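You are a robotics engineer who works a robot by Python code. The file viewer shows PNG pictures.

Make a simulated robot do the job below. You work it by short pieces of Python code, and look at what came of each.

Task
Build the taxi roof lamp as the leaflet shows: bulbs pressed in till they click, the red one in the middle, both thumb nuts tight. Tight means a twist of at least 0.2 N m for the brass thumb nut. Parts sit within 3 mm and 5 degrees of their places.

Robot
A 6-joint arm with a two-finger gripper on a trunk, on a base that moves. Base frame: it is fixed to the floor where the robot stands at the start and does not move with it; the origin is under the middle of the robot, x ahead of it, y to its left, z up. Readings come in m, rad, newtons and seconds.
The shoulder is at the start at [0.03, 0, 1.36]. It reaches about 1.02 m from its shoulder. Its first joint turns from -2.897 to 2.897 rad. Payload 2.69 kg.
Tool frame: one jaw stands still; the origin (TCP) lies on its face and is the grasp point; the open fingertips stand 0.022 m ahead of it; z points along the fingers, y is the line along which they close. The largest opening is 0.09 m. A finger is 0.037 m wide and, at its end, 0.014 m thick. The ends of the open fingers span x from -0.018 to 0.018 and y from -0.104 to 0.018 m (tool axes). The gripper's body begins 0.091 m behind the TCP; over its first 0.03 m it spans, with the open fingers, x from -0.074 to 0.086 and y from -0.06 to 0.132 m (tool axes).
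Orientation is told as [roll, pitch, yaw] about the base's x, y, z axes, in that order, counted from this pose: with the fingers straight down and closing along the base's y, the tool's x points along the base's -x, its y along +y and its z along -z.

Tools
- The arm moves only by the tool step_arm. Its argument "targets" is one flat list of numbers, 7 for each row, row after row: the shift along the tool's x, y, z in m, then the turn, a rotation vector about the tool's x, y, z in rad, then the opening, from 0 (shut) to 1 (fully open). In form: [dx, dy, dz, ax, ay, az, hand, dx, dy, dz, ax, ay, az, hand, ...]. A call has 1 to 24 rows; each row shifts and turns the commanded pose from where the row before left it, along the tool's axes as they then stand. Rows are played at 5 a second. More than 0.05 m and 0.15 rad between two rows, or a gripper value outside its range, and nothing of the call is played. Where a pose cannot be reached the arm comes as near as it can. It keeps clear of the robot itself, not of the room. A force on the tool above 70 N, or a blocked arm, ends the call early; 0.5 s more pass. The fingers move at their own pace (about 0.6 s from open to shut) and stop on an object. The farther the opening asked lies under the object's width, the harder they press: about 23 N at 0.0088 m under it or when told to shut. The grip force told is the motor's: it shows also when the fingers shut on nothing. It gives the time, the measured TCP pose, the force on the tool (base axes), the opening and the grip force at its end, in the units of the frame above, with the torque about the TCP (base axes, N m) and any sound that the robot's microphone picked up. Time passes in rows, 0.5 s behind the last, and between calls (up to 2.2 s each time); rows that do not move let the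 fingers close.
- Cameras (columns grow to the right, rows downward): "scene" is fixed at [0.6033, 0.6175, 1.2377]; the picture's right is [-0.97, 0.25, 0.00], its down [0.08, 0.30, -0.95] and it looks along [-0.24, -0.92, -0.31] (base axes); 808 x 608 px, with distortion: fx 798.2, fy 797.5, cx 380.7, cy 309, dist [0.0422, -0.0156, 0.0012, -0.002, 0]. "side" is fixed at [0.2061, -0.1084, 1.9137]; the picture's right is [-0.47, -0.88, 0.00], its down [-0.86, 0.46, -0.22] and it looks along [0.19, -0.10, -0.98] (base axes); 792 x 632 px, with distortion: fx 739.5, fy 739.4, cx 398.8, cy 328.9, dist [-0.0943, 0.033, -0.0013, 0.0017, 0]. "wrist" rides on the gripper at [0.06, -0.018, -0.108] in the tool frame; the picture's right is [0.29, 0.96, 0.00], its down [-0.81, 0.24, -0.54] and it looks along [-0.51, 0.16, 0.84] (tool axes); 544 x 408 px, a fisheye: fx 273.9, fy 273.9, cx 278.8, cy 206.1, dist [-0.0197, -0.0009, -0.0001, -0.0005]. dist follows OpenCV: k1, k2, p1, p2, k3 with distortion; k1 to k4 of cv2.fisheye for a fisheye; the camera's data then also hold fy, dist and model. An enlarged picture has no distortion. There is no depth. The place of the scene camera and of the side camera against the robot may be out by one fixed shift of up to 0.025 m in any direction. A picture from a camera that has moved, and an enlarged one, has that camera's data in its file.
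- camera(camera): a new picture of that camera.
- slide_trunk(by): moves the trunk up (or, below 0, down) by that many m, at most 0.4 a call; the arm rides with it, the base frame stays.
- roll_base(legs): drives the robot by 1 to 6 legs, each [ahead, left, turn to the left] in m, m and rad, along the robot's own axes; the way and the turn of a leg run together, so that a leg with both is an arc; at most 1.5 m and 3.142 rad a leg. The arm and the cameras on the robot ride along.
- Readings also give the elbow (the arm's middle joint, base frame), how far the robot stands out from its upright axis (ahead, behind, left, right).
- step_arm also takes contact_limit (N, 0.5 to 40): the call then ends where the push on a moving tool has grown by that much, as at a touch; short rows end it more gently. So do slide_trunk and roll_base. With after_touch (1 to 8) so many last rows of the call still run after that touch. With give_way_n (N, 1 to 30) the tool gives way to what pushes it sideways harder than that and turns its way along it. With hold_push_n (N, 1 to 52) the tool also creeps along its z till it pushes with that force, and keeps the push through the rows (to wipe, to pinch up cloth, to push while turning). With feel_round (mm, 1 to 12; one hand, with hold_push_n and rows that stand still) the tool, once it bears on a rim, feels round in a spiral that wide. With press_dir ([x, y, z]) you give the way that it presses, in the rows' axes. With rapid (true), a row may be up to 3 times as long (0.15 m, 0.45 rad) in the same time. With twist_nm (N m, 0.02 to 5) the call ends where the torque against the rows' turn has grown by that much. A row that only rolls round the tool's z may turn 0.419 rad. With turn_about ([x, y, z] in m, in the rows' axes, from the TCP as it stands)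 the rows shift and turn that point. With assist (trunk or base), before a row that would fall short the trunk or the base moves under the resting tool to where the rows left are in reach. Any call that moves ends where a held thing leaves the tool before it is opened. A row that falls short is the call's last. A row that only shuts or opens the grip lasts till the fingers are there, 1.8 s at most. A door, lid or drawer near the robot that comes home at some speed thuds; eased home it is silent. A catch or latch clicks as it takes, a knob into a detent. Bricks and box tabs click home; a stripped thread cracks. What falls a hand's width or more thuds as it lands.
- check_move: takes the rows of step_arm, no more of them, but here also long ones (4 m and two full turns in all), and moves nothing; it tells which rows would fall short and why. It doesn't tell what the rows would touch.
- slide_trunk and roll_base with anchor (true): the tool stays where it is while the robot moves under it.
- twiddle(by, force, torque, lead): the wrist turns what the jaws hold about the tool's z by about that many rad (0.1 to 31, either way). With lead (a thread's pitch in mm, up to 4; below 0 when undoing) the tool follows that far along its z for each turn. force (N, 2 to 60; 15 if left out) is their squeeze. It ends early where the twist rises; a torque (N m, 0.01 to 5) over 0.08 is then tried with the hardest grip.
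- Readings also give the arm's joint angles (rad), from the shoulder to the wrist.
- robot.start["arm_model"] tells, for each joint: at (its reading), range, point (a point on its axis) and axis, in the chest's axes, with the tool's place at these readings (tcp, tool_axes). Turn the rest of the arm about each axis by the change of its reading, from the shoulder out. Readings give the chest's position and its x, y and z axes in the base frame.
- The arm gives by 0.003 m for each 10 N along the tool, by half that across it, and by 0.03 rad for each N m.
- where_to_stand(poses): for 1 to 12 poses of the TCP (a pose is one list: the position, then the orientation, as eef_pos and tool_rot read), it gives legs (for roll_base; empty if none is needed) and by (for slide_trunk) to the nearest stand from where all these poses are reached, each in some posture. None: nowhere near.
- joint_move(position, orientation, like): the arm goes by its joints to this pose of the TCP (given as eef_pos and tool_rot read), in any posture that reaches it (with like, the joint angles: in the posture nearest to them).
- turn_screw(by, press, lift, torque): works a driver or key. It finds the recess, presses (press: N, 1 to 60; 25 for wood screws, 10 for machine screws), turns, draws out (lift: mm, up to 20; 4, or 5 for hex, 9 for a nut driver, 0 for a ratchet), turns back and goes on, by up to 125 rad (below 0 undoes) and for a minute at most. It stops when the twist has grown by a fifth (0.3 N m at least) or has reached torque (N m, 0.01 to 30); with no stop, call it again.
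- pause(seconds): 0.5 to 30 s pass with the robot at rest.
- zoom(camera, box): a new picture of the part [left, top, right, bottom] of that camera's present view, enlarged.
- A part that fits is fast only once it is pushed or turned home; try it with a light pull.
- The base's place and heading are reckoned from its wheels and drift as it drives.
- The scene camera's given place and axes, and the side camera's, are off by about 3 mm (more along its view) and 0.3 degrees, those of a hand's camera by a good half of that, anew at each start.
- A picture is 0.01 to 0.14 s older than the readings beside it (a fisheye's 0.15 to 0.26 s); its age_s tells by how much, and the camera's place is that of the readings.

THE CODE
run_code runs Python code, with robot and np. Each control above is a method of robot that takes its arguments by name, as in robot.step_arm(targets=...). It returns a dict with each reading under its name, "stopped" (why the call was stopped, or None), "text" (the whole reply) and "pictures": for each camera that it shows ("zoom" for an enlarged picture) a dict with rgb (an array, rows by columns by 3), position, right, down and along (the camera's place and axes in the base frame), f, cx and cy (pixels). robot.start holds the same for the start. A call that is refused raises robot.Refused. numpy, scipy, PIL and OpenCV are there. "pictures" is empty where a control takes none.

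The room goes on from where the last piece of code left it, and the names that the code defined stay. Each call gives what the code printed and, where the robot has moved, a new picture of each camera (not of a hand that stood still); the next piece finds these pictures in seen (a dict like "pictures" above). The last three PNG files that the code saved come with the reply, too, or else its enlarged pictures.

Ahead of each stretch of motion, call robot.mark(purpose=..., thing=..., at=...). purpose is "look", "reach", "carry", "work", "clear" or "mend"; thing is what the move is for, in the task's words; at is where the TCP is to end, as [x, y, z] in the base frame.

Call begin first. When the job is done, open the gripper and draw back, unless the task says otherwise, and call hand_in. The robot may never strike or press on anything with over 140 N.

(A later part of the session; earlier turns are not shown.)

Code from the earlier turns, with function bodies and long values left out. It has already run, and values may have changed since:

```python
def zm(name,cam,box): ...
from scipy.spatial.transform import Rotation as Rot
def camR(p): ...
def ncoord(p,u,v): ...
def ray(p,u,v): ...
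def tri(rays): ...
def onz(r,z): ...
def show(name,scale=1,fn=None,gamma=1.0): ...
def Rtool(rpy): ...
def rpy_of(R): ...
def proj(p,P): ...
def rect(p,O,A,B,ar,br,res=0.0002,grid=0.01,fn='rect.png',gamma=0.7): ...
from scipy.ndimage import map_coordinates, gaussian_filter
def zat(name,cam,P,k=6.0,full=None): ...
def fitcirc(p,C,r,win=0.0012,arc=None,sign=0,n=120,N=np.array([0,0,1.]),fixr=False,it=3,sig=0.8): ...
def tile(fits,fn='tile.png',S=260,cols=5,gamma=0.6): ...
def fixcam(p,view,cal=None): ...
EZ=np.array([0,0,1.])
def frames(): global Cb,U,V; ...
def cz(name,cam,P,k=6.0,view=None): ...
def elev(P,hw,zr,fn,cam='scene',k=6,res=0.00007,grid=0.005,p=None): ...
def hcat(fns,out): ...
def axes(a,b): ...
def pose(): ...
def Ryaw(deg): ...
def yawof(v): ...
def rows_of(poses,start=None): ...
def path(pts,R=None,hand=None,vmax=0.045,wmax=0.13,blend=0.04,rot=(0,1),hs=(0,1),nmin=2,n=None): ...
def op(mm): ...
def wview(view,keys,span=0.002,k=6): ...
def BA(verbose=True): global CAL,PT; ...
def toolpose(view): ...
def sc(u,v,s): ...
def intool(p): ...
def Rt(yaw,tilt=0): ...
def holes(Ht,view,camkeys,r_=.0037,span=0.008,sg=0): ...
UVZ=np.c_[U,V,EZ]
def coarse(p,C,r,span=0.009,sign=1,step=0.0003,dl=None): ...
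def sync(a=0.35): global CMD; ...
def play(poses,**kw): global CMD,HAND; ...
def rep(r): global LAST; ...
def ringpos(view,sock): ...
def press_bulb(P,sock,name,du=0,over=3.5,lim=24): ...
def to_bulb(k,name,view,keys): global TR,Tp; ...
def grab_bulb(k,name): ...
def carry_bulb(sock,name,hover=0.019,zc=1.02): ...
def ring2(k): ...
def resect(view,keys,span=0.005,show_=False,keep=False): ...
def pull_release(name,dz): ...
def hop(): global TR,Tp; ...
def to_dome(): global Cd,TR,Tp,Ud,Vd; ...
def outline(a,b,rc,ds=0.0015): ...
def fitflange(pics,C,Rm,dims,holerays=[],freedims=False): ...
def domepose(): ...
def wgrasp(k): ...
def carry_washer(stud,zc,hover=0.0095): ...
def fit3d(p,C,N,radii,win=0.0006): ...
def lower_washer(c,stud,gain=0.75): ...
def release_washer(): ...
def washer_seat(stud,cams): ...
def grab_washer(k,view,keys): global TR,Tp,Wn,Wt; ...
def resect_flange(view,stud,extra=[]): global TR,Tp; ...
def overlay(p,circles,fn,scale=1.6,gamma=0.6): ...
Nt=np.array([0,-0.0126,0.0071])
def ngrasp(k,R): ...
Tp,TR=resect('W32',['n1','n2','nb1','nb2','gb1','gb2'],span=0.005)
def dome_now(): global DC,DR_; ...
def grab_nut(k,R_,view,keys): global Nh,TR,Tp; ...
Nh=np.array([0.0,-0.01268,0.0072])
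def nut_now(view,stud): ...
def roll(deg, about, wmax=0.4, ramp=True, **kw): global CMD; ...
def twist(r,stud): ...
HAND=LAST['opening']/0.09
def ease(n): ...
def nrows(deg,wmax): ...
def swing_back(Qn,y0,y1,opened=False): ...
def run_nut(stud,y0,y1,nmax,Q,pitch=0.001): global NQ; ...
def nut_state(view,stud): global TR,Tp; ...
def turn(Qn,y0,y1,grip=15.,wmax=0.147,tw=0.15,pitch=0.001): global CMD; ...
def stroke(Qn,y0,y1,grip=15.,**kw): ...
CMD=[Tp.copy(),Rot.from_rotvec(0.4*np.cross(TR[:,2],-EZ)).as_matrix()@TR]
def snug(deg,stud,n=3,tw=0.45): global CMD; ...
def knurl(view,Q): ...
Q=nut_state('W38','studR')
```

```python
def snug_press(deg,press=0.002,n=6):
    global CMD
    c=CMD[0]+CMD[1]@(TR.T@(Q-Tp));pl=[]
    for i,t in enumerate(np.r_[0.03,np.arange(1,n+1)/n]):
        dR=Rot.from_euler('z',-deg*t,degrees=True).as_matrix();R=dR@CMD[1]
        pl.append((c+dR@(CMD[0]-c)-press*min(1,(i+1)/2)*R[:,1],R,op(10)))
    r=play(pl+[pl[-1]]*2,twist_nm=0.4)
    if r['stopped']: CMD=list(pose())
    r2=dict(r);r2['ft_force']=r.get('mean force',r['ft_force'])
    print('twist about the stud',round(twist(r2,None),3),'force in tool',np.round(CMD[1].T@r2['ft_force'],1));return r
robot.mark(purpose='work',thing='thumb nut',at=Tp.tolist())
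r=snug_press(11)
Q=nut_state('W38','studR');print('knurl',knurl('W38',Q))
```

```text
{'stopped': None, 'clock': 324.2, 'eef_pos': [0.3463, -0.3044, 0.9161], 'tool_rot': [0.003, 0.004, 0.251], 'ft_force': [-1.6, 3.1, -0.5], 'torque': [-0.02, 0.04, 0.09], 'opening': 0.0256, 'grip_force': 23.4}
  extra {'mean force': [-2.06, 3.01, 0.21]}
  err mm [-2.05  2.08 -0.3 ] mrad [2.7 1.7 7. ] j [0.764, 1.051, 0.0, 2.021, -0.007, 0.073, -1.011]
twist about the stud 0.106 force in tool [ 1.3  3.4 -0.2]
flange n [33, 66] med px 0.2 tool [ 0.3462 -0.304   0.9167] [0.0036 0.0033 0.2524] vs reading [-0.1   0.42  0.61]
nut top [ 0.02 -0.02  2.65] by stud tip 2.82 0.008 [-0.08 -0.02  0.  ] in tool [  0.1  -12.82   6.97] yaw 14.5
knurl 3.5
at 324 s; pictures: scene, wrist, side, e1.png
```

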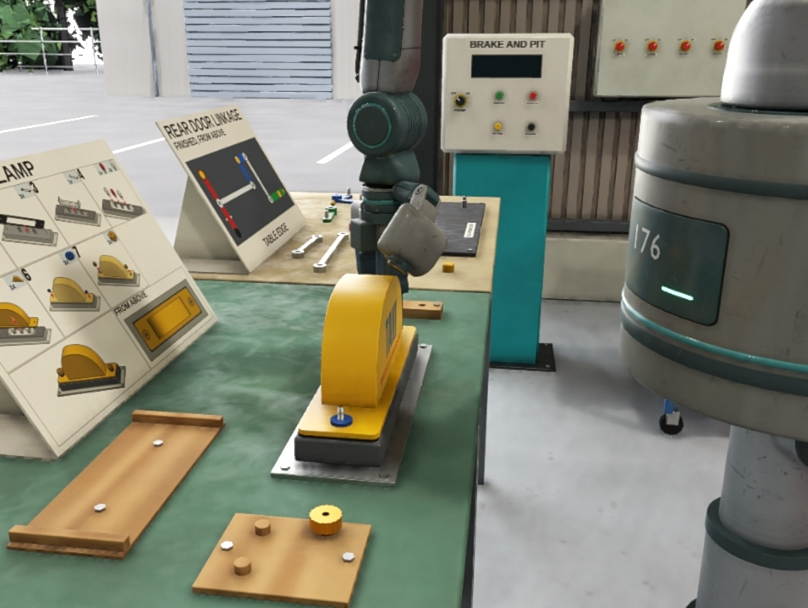

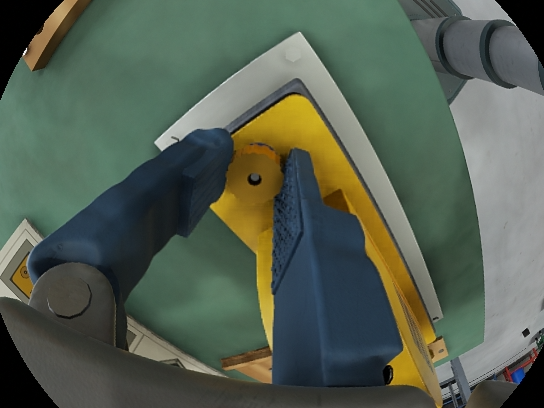

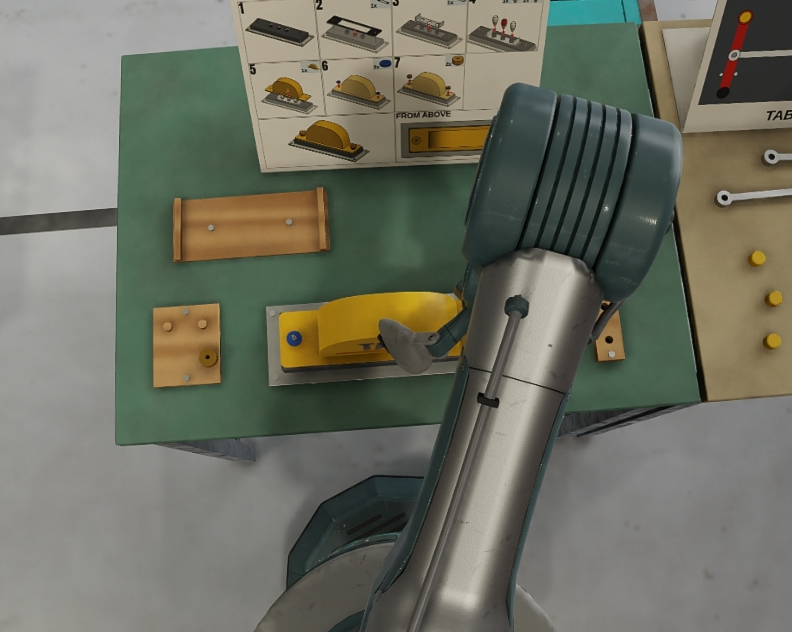

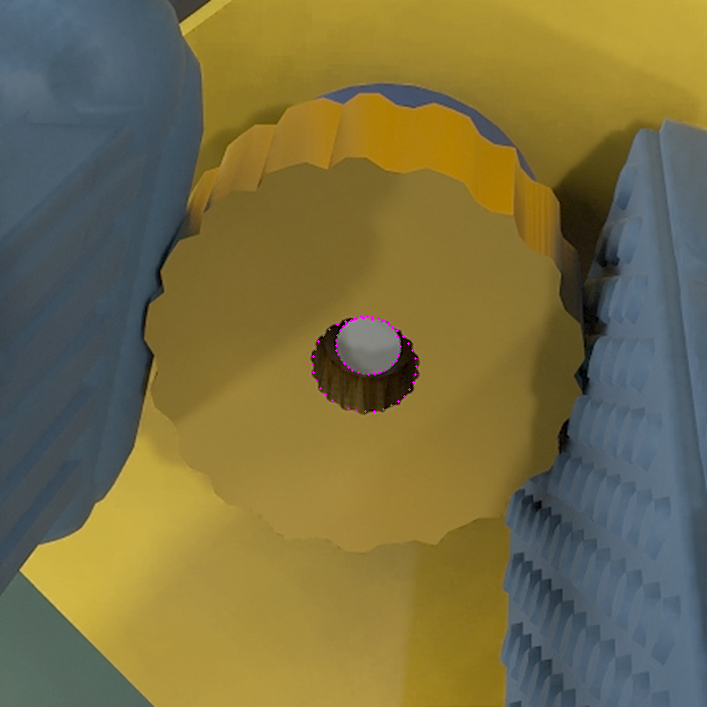

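```python
y=np.degrees(rpy_of(TR)[2]);R1=CMD[1];q=CMD[0]+0.002*R1[:,1]
robot.mark(purpose='clear',thing='thumb nut',at=(q+0.04*EZ).tolist())
play([(q,R1,op(23)),(q,R1,op(29)),(q+0.003*R1[:,1]+0.0005*EZ,R1,op(33))])
Q=nut_state('W38','studR');print('knurl',knurl('W38',Q))
sync(0.6)
RN=Ryaw(130)
G=ngrasp('n2',RN)+0.0025*RN[:,1]+0.004*EZ;p0=CMD[0].copy()
robot.mark(purpose='reach',thing='thumb nut',at=ngrasp('n2',RN).tolist())
pl=path([np.r_[p0[:2],1.05],np.r_[G[:2],1.05],G],R=RN,hand=op(37),vmax=0.042,wmax=0.148,blend=[(0.075,0.06),(0.14,0.12)],hs=(0.2,0.5),rot=(0.1,0.86))
print(len(pl),robot.check_move(targets=rows_of(pl))['text']);play(pl+[pl[-1]]*2)
Tp,TR=resect('W40',['n2','nb1','nb2','studL','pLn','pLf'],span=0.005,show_=True)
print('off',np.round(RN.T@(Tp-ngrasp('n2',RN))*1000,2))
```

```text
{'stopped': None, 'clock': 325.3, 'eef_pos': [0.347, -0.301, 0.9167], 'tool_rot': [0.001, 0.004, 0.25], 'ft_force': [-0.3, -0.6, 0.1], 'torque': [0.05, 0.0, -0.02], 'opening': 0.0328, 'grip_force': 0.0}
  err mm [-0.14  0.63 -0.2 ] mrad [0.7 1.2 6. ] j [0.757, 1.047, 0.0, 2.032, -0.04, 0.061, -0.967]
flange n [39, 69] med px 0.08 tool [ 0.3466 -0.3002  0.9172] [0.0007 0.004  0.2494] vs reading [-0.44  0.79  0.52]
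nut top [ 0.01 -0.02  2.94] by stud tip 2.85 0.01 [0.04 0.02 0.  ] in tool [  1.33 -16.37   7.24] yaw 14.3
knurl 2.98
24 every row is in reach
{'stopped': None, 'clock': 331.0, 'eef_pos': [0.4854, 0.0442, 0.8812], 'tool_rot': [0.0, 0.005, 2.27], 'ft_force': [0.2, 0.2, -0.5], 'torque': [0.01, -0.03, 0.03], 'opening': 0.0362, 'grip_force': 0.0}
{'stopped': None, 'clock': 331.5, 'eef_pos': [0.4853, 0.0442, 0.8811], 'tool_rot': [0.0, 0.005, 2.27], 'ft_force': [0.1, 0.0, 0.2], 'torque': [0.0, -0.01, 0.03], 'opening': 0.0362, 'grip_force': 0.1}
  extra {'mean force': [0.31, 0.02, 0.31]}
  err mm [ 0.08 -1.33 -1.05] mrad [-3.8 -3.2  1.1] j [-0.101, 1.141, 0.0, 1.927, -0.075, 0.068, -2.094]
resect {'n2': 0.02, 'nb1': 0.14, 'nb2': 0.02, 'studL': 0.05, 'pLf': 0.41} unused ['pLn']
 tool [0.4847 0.0455 0.8822] [-0.0002  0.0035  2.2695] vs reading mm [-0.59  1.32  1.13] vs cmd [-0.51 -0.01  0.08] [-2.5 -2.4  0.6]
off [-0.32  2.9  -4.08]
at 332 s; pictures: scene, wrist, side, e1.png, tile0.png
```

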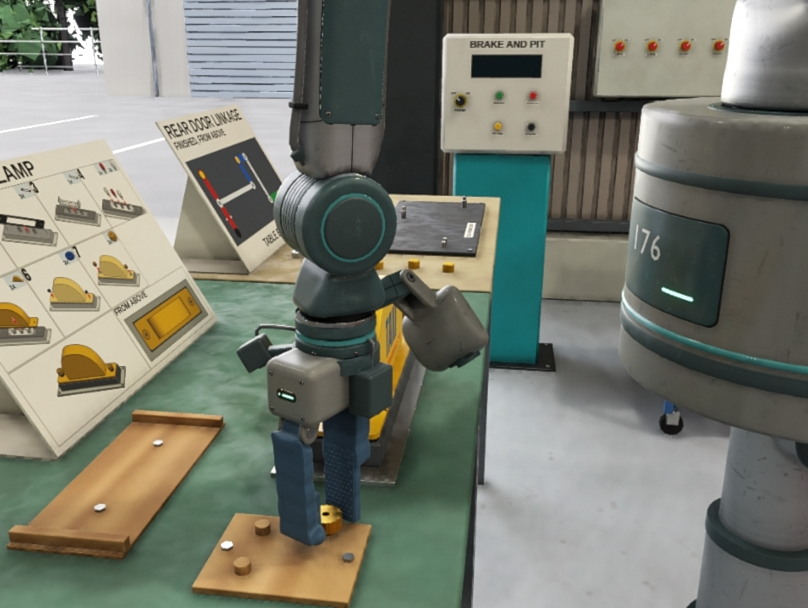

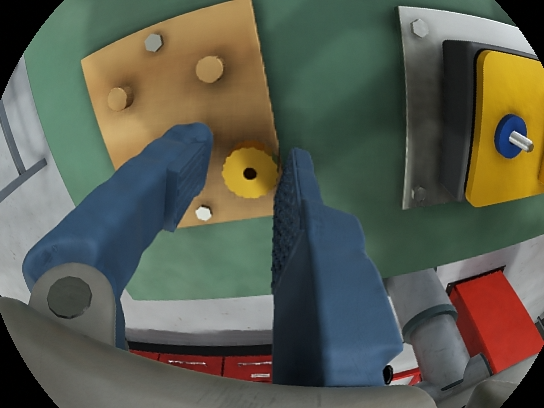

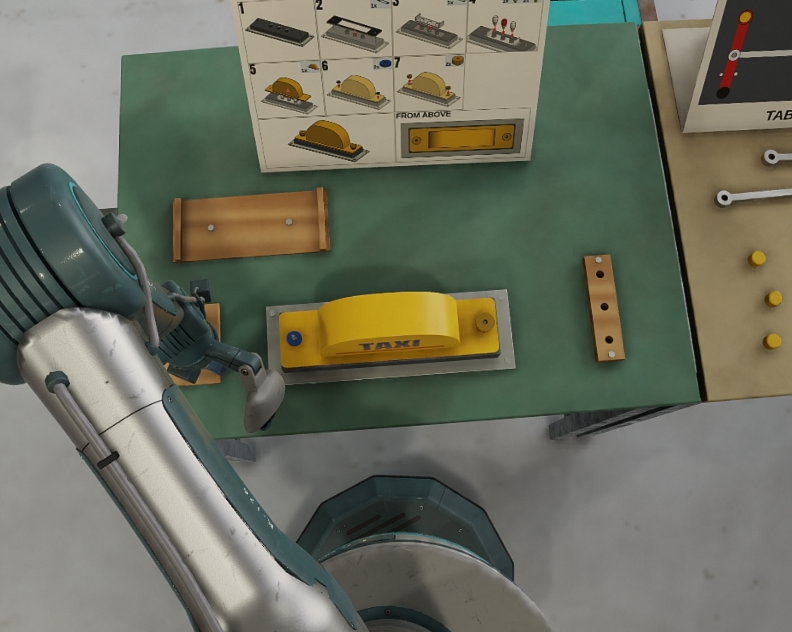

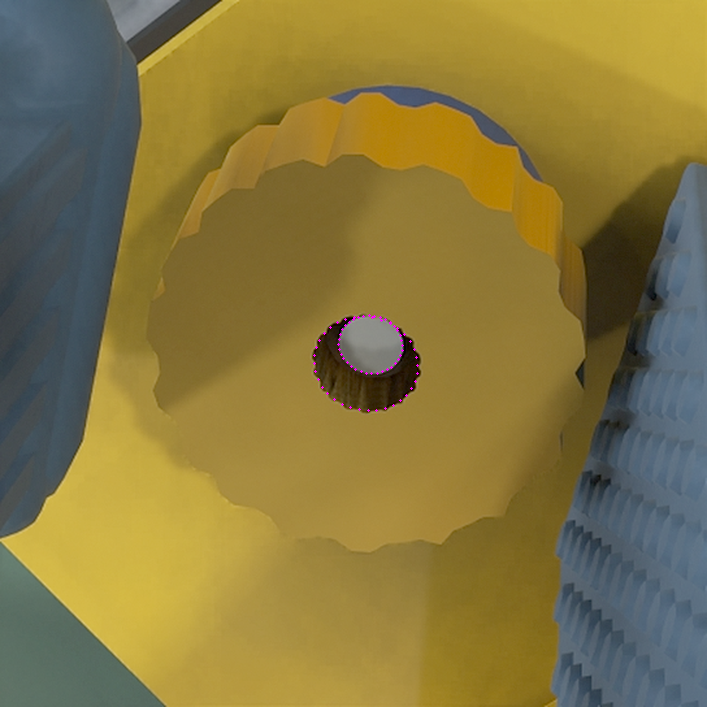

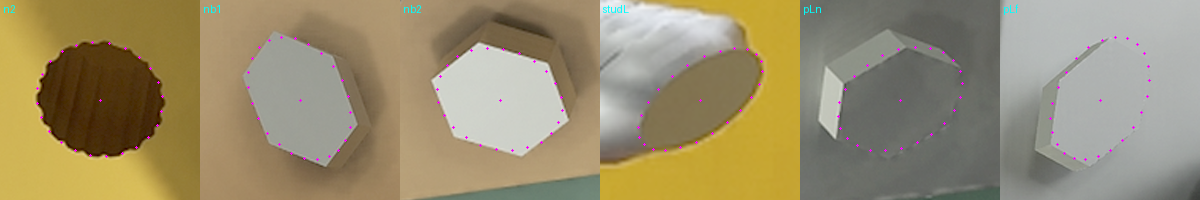

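```python
print(pose(), HAND)
```

```text
(array([0.4853, 0.0442, 0.8811]), array([[ 0.6436, -0.7654,  0.0032],
       [-0.7653, -0.6436, -0.0038],
       [ 0.005 , -0.    , -1.    ]])) 0.4111111111111111
at 332 s; pictures: none, as the robot has not moved
```

```python
dome_now()
print(PT['n2'],PT['studL'],Nt,Nh,Tp,CMD[0])
```

```text
n [163, 165] med px 0.08 dims [ 40.0087 155.0051   8.234    5.0375]
dome [-0.22  0.92  0.  ] [-0.0013  0.0027 -0.0004]
[0.4968 0.0552 0.8711] [ 0.4576 -0.0691  0.907 ] [ 0.     -0.0126  0.0071] [ 0.     -0.0127  0.0072] [0.4847 0.0455 0.8822] [0.4852 0.0455 0.8822]
at 332 s; pictures: 1163_zoom.png, 1164_zoom.png
```

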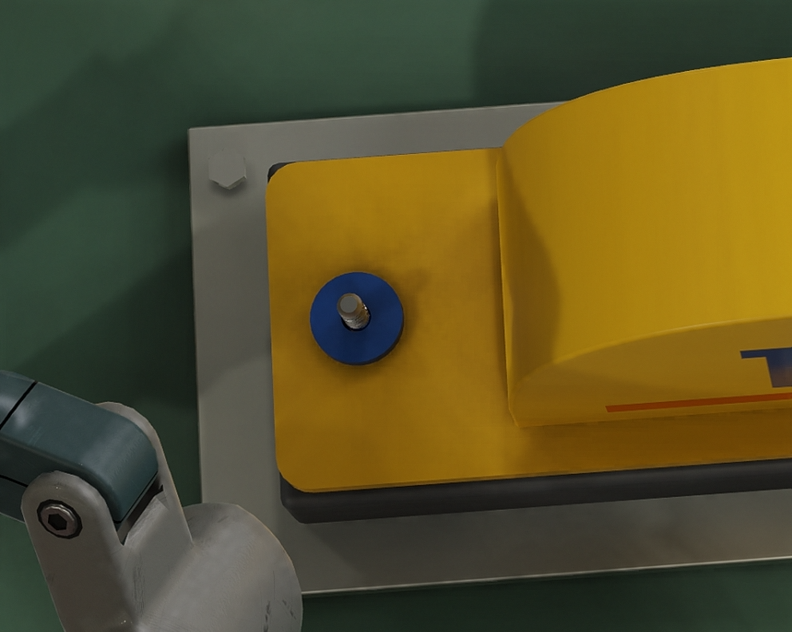

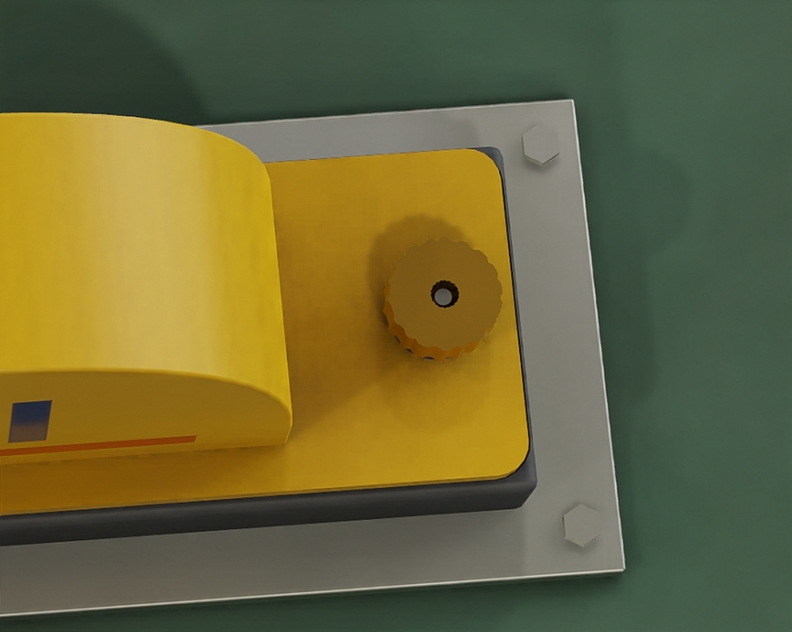

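```python
grab_nut('n2',RN,'W41',['nb1','nb2','studL'])
```

```text
{'stopped': None, 'clock': 333.1, 'eef_pos': [0.485, 0.0462, 0.8789], 'tool_rot': [0.006, 0.005, 2.271], 'ft_force': [-0.5, -0.9, 1.3], 'torque': [-0.03, 0.0, 0.0], 'opening': 0.0242, 'grip_force': 12.1}
  extra {'mean force': [-0.06, -0.37, 0.6]}
  err mm [-1.76 -0.62  0.75] mrad [-7.7  1.4  2.1] j [-0.105, 1.152, 0.0, 1.911, -0.07, 0.077, -2.096]
resect {'nb1': 0.01, 'nb2': 0.08, 'studL': 0.02} unused []
 tool [0.486  0.0472 0.878 ] [0.0038 0.0032 2.2712] vs reading mm [ 1.04  1.02 -0.9 ] vs cmd [-0.72  0.41 -0.15] [-4.9  0.9  2.3]
off [-0.77  0.29  0.15]
wrist [-1.05 -0.99  0.  ] 6.55
scene [-0.99 -1.28  0.  ] 6.38
in tool [  0.28 -12.06   6.9 ]
at 333 s; pictures: scene, wrist, side, tile.png, v_t.png, v_tw.png
```

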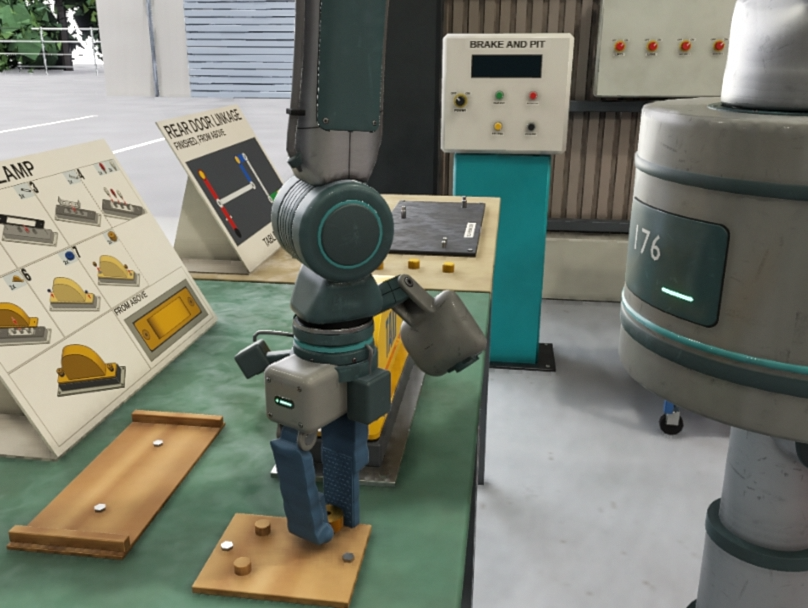

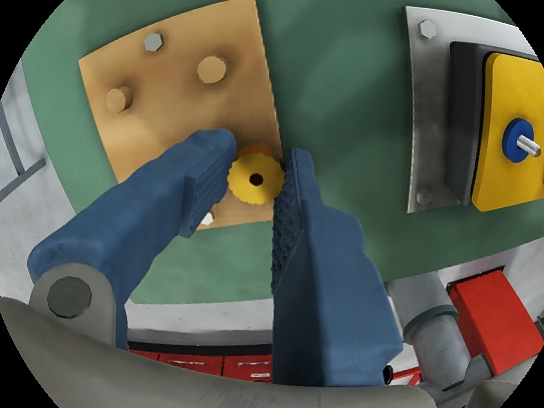

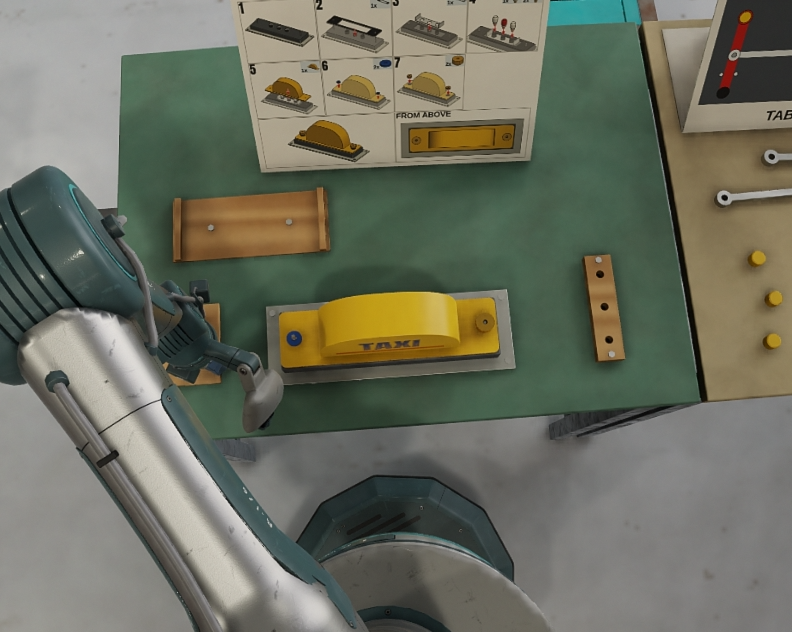

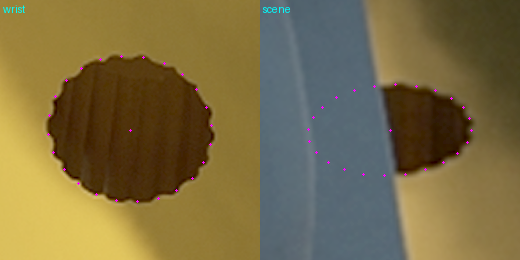

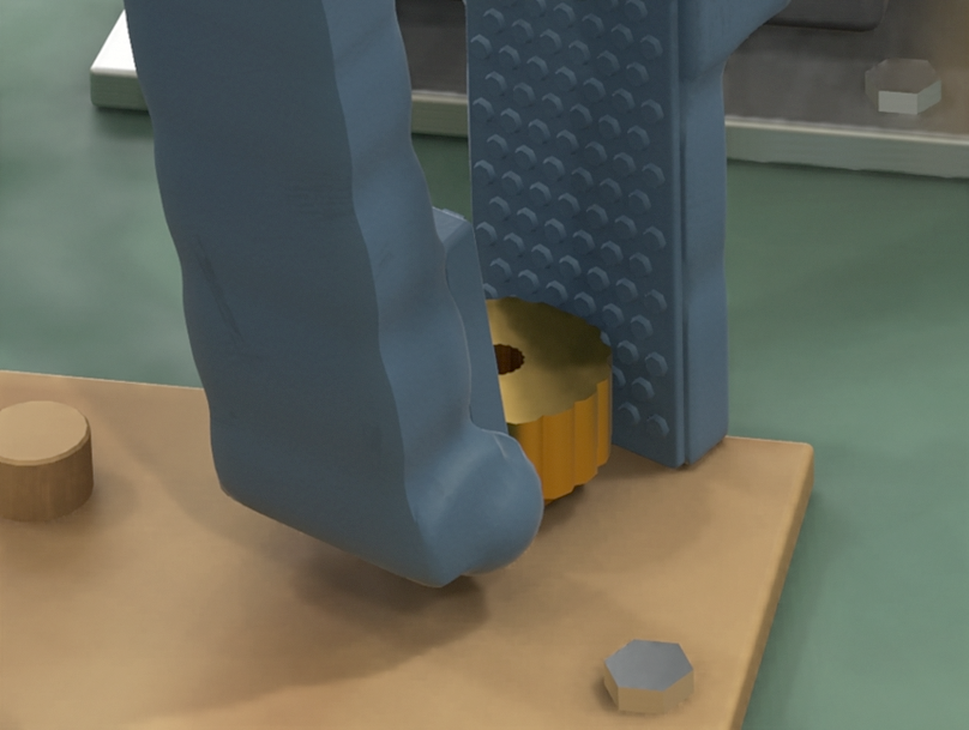

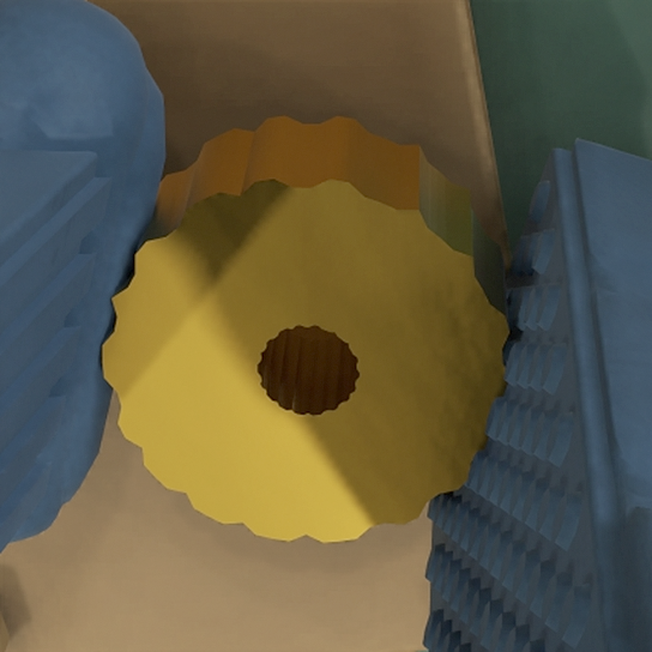

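```python
from PIL import Image, ImageDraw
P=Tp+TR@Nh
ims=[]
for cam in('scene','wrist'):
    p=cz('t',cam,P-0.006*EZ,k=6,view='W41' if cam=='wrist' else None)
    uv=proj(p,np.array([P-0.006*EZ]))[0]
    s=3 if cam=='scene' else 2
    hw=130 if cam=='scene' else 200
    im=Image.fromarray(p['rgb']).crop((int(uv[0])-hw,int(uv[1])-hw,int(uv[0])+hw,int(uv[1])+hw)).resize((2*hw*s,2*hw*s),Image.BICUBIC)
    d=ImageDraw.Draw(im);o=np.array([int(uv[0])-hw,int(uv[1])-hw])
    for a in np.radians(np.arange(0,360,30)):
        e=0.0133*np.array([np.cos(a),np.sin(a),0])
        for z in np.linspace(0,0.012,5):
            q=(proj(p,np.array([P+e-z*EZ]))[0]-o+0.5)*s;d.ellipse([q[0]-1.5,q[1]-1.5,q[0]+1.5,q[1]+1.5],fill=(255,0,255))
    im.save('chk_%s.png'%cam)
```

```text
at 333 s; pictures: chk_scene.png, chk_wrist.png
```

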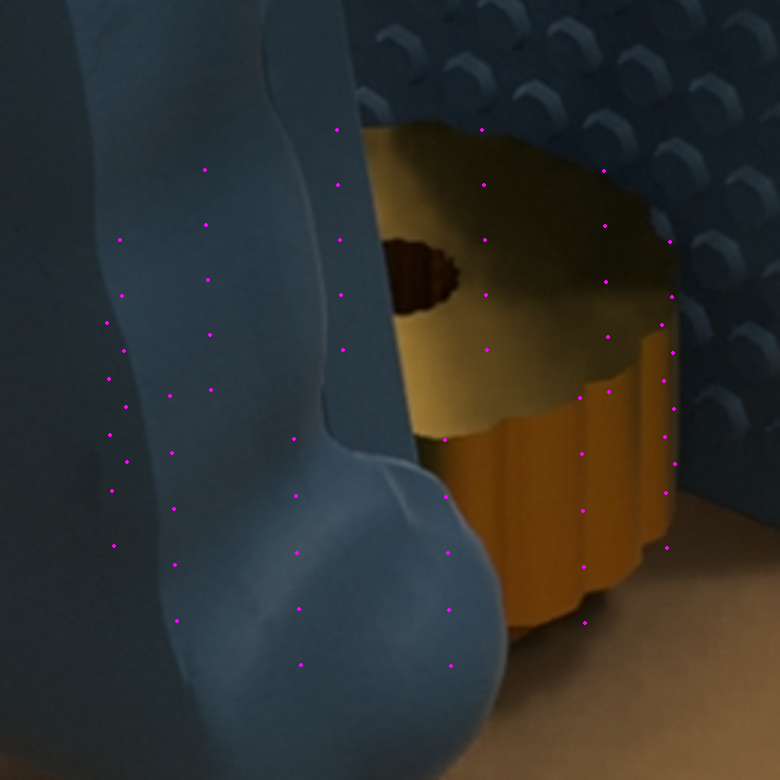

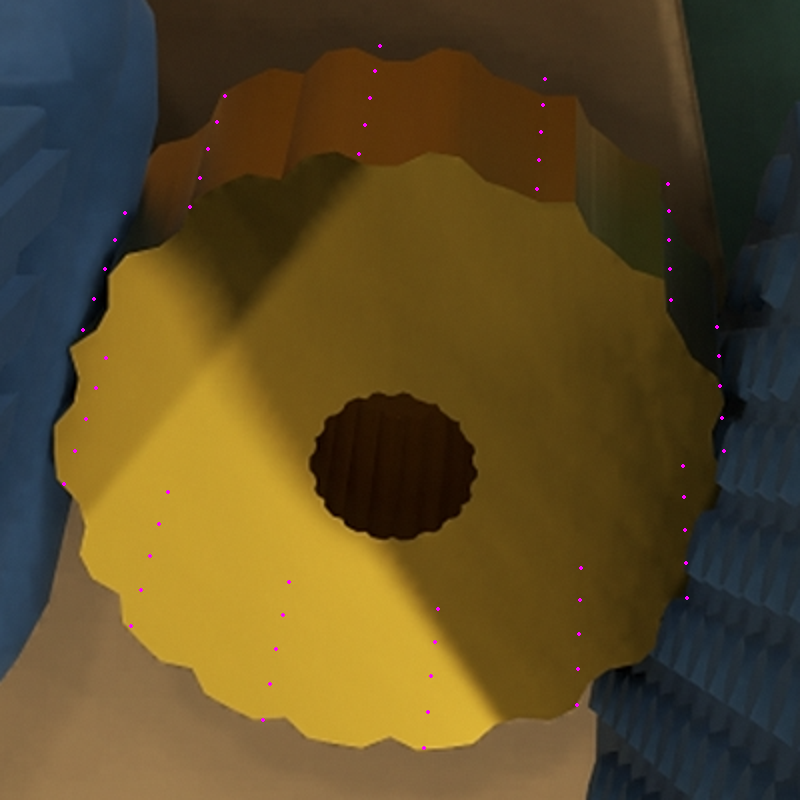

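```python
sync(0.4)
RS=Ryaw(150)
G=PT['studL']+(0.016+0.006)*EZ-RS@Nh
zc=0.962
pl=path([np.r_[CMD[0][:2],zc],np.r_[G[:2],zc],G],R=RS,blend=[(0.045,0.05),(0.04,0.02)],rot=(0.15,0.85))
print(len(pl),robot.check_move(targets=rows_of(pl))['text'][:300])
robot.mark(purpose='carry',thing='thumb nut',at=(G-0.015*EZ).tolist())
r=play(pl+[pl[-1]]*2)
resect_flange('W42','studL');d=nut_now('W42','studL')
p=cz('t','scene',PT['studL']+0.005*EZ,k=6);show('t',1.2,gamma=0.7)
```

```text
7 every row is in reach
{'stopped': None, 'clock': 335.7, 'eef_pos': [0.4525, -0.0815, 0.9365], 'tool_rot': [0.0, -0.003, 2.616], 'ft_force': [0.7, 0.0, 0.2], 'torque': [0.01, 0.03, 0.04], 'opening': 0.0242, 'grip_force': 12.1}
  extra {'mean force': [0.27, -0.18, -0.66]}
  err mm [ 1.2  -2.13  0.56] mrad [ 1.5  2.6 -2. ] j [0.19, 0.997, 0.0, 2.075, 0.017, 0.068, -2.824]
flange n [56, 35] med px 0.09 tool [ 0.4532 -0.0814  0.9364] [-0.0011 -0.0029  2.6166] vs reading [ 0.66  0.05 -0.12]
nut bottom [-1.21 -0.26  6.45] in tool [ -3.5  -12.5    6.91] 6.0
at 336 s; pictures: scene, wrist, side, e1.png, v_t.png
```

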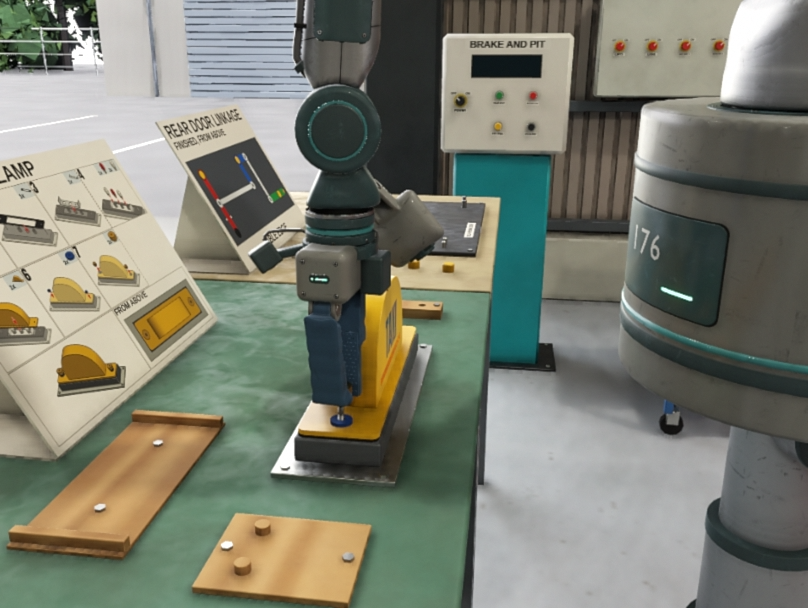

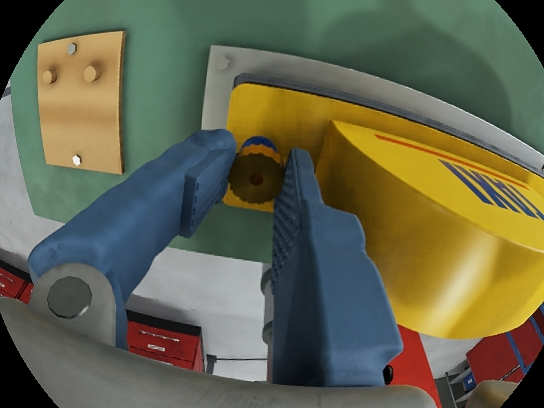

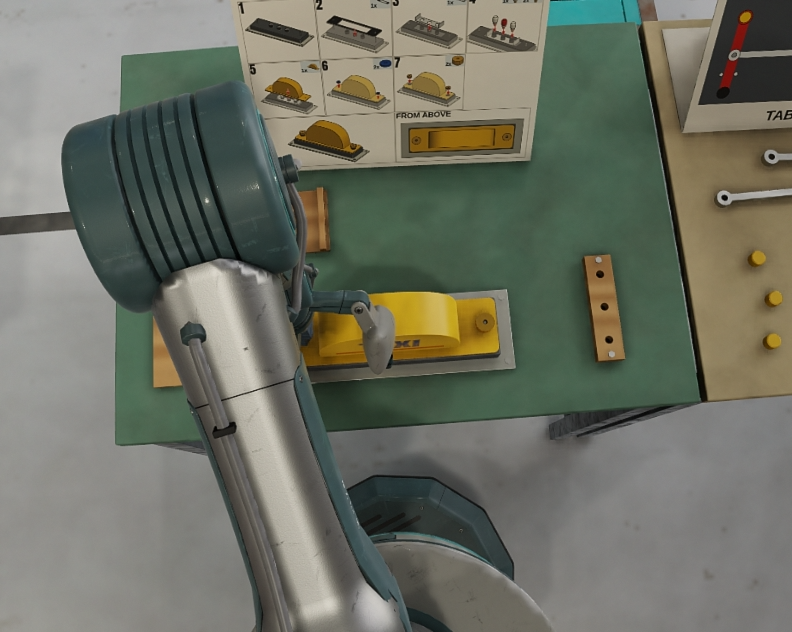

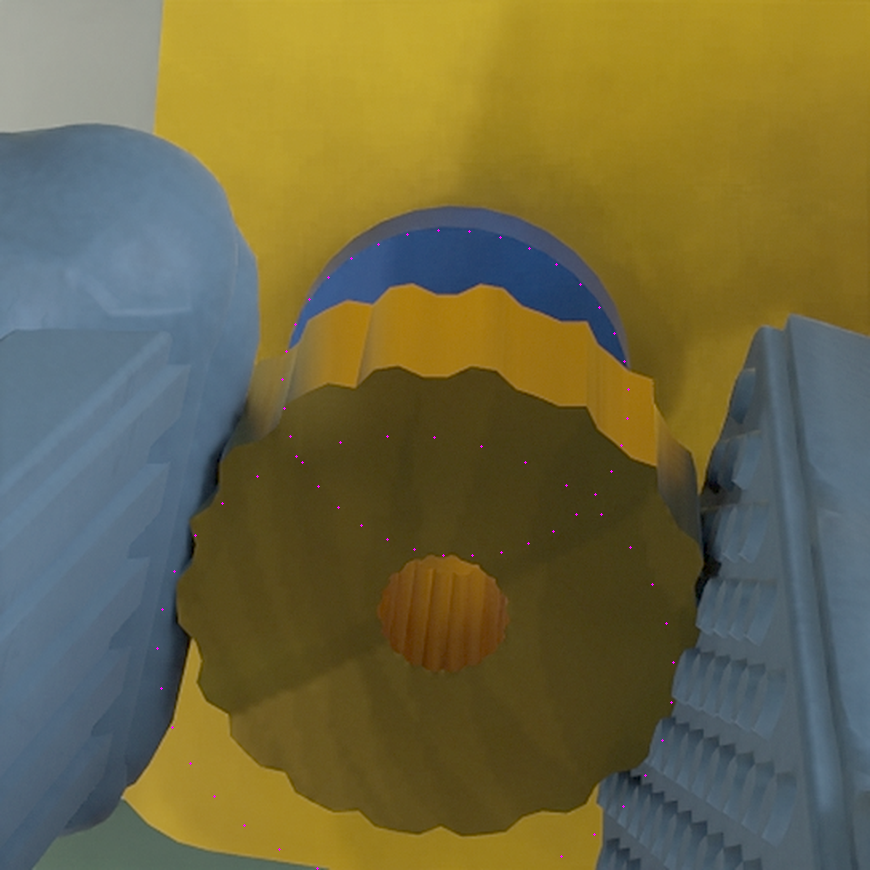

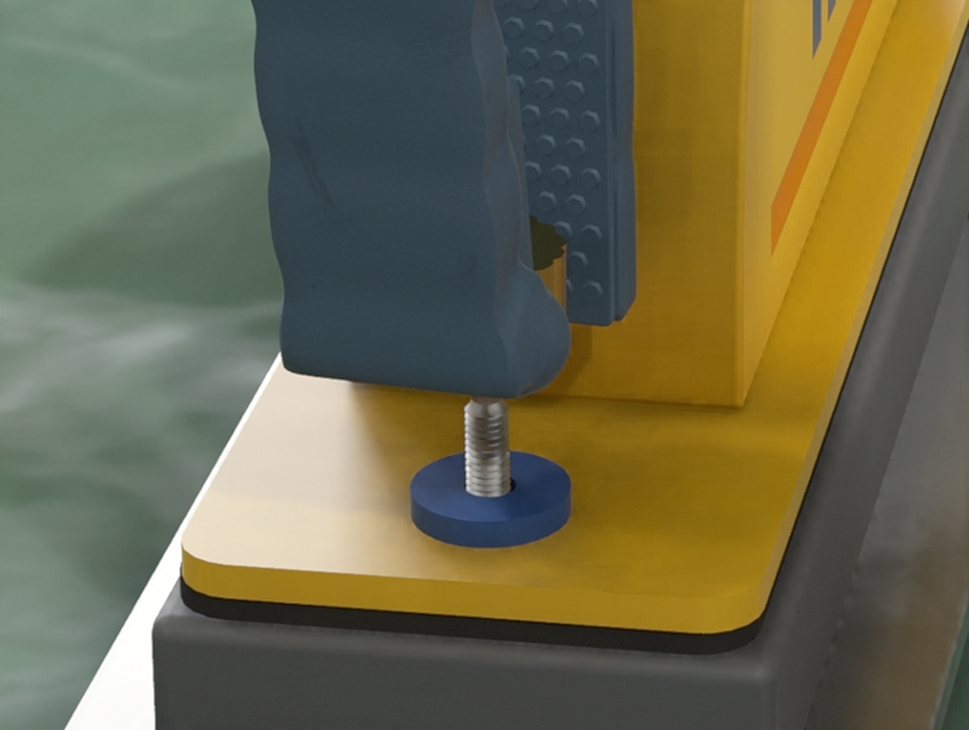

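```python
P=Tp+TR@Nh
p=cz('tw','wrist',P,k=6,view='W42');f=fitcirc(p,P,.0032,win=.0006)
d=f['C']+TR[:,2]*0.016-PT['studL'];print('nut bottom',np.round(d@UVZ*1000,2),'in tool',np.round(TR.T@(f['C']-Tp)*1000,2),round(f['r']*2000,2),f['res'])
overlay(p,[(f['C'],.0032),(f['C'],.0133)],'e1.png')
ps=cz('t','scene',PT['studL']+0.005*EZ,k=6)
overlay(ps,[(f['C'],.0133),(PT['studL'],.002),(PT['studL']-0.006*EZ,.003)],'e2.png',scale=1.5)
```

```text
nut bottom [ 2.5  -1.17  6.45] in tool [  0.29 -12.01   6.9 ] 6.58 0.0411057491153144
at 336 s; pictures: e1.png, e2.png
```

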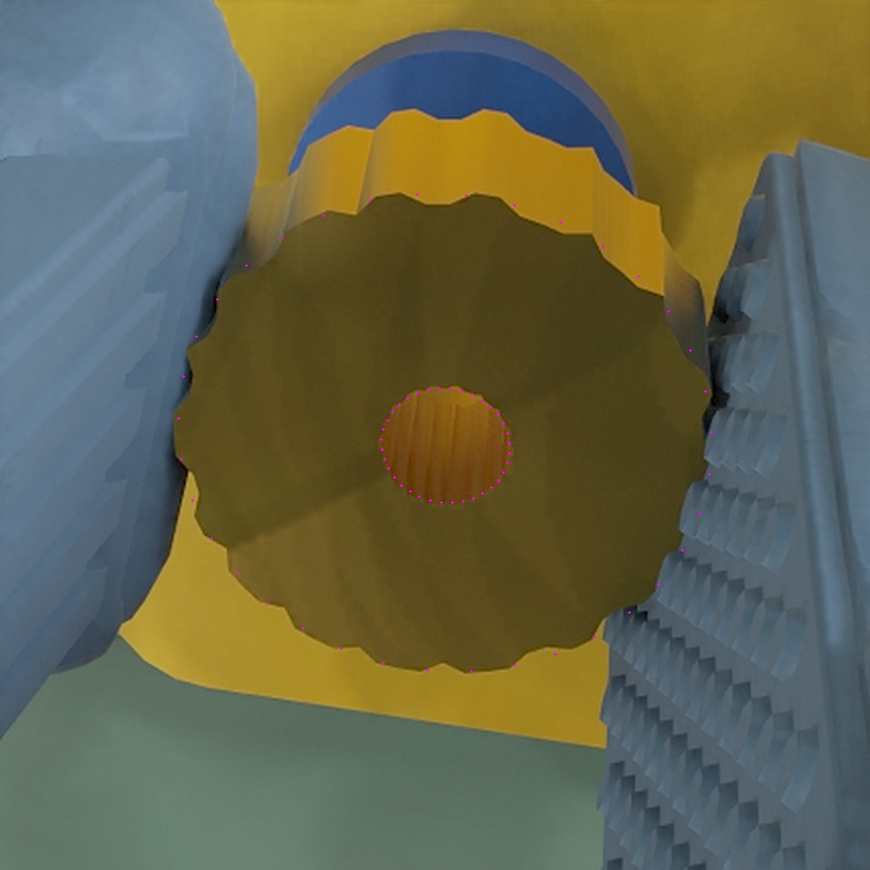

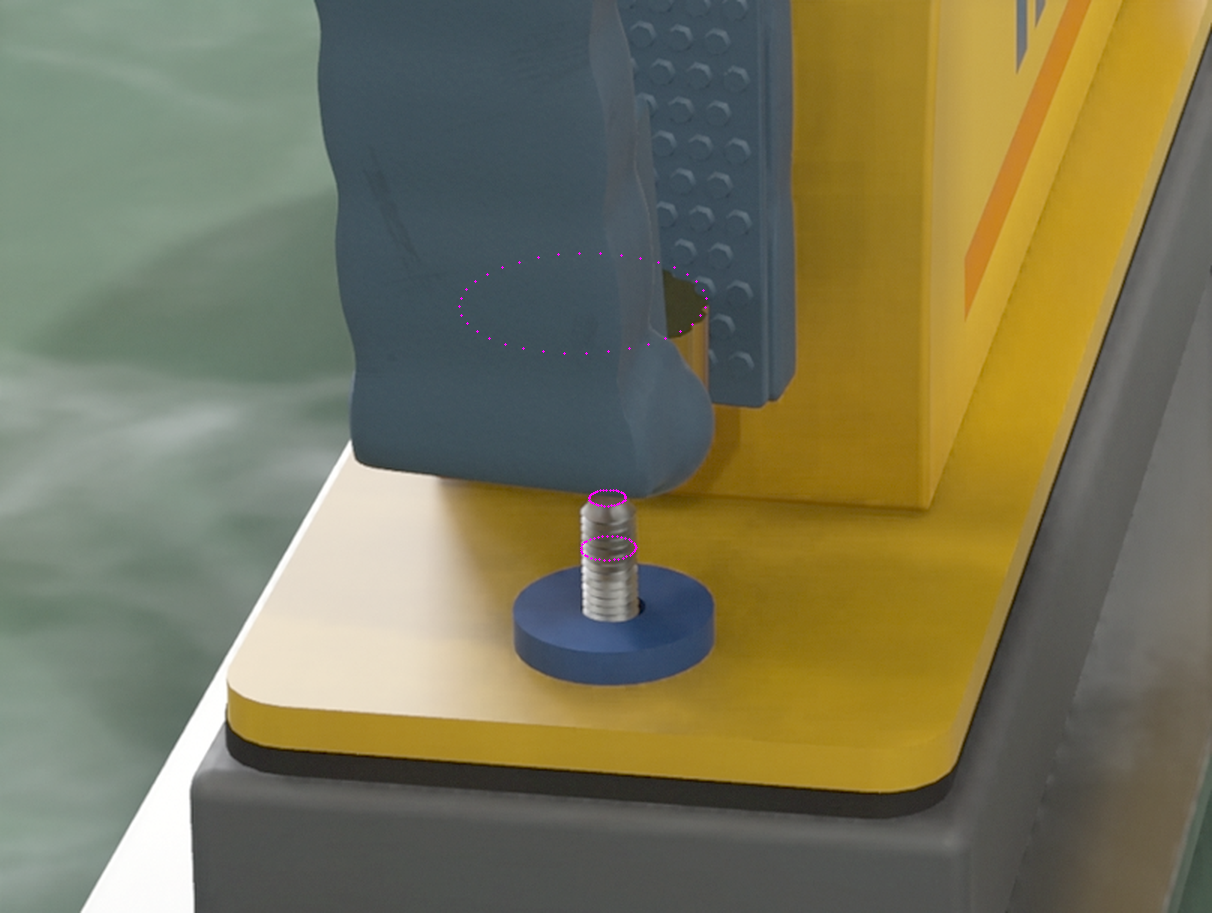

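```python
def nut_meas(view,stud):
    resect_flange(view,stud);P=Tp+TR@Nh
    p=cz('tw','wrist',P,k=6,view=view);f=fitcirc(p,P,.0032,win=.0007)
    d=f['C']+TR[:,2]*0.016-PT[stud];print('nut bottom',np.round(d@UVZ*1000,2),'in tool',np.round(TR.T@(f['C']-Tp)*1000,2),round(f['r']*2000,2),round(f['res'],3))
    overlay(p,[(f['C'],.0032),(f['C'],.0133)],'e1.png');return d
sync(0.4)
lat=np.r_[d[:2],0]
A=CMD[0]-0.9*lat-(d[2]-0.0015)*EZ
r=play([(CMD[0]-0.6*lat-0.002*EZ,RS,HAND),(A,RS,HAND)])
d=nut_meas('W43','studL')
if np.linalg.norm(d[:2])<0.0009:
    sync(0.4);lat=np.r_[d[:2],0];B=CMD[0]-0.9*lat
    zs=np.linspace(0,d[2]+0.0095,6)[1:]
    r=play([(B-z*EZ,RS,HAND) for z in zs],contact_limit=2.5)
    d=nut_meas('W43','studL')
p=cz('t','scene',PT['studL']+0.005*EZ,k=6);show('t',1.2,gamma=0.7)
```

```text
{'stopped': None, 'clock': 336.5, 'eef_pos': [0.4515, -0.0789, 0.9318], 'tool_rot': [0.0, -0.003, 2.616], 'ft_force': [0.0, 0.0, 0.0], 'torque': [-0.03, 0.01, -0.02], 'opening': 0.0242, 'grip_force': 12.0}
  err mm [-0.02  0.68  0.38] mrad [ 1.5  2.6 -2. ] j [0.185, 1.007, 0.0, 2.075, 0.021, 0.056, -2.822]
flange n [58, 37] med px 0.12 tool [ 0.4518 -0.0782  0.9319] [-0.0011 -0.0025  2.6164] vs reading [0.31 0.66 0.11]
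nut bottom [-0.02  1.25  1.98] in tool [  0.29 -12.03   6.9 ] 6.53 0.05
at 337 s; pictures: scene, wrist, side, e1.png, v_t.png
```

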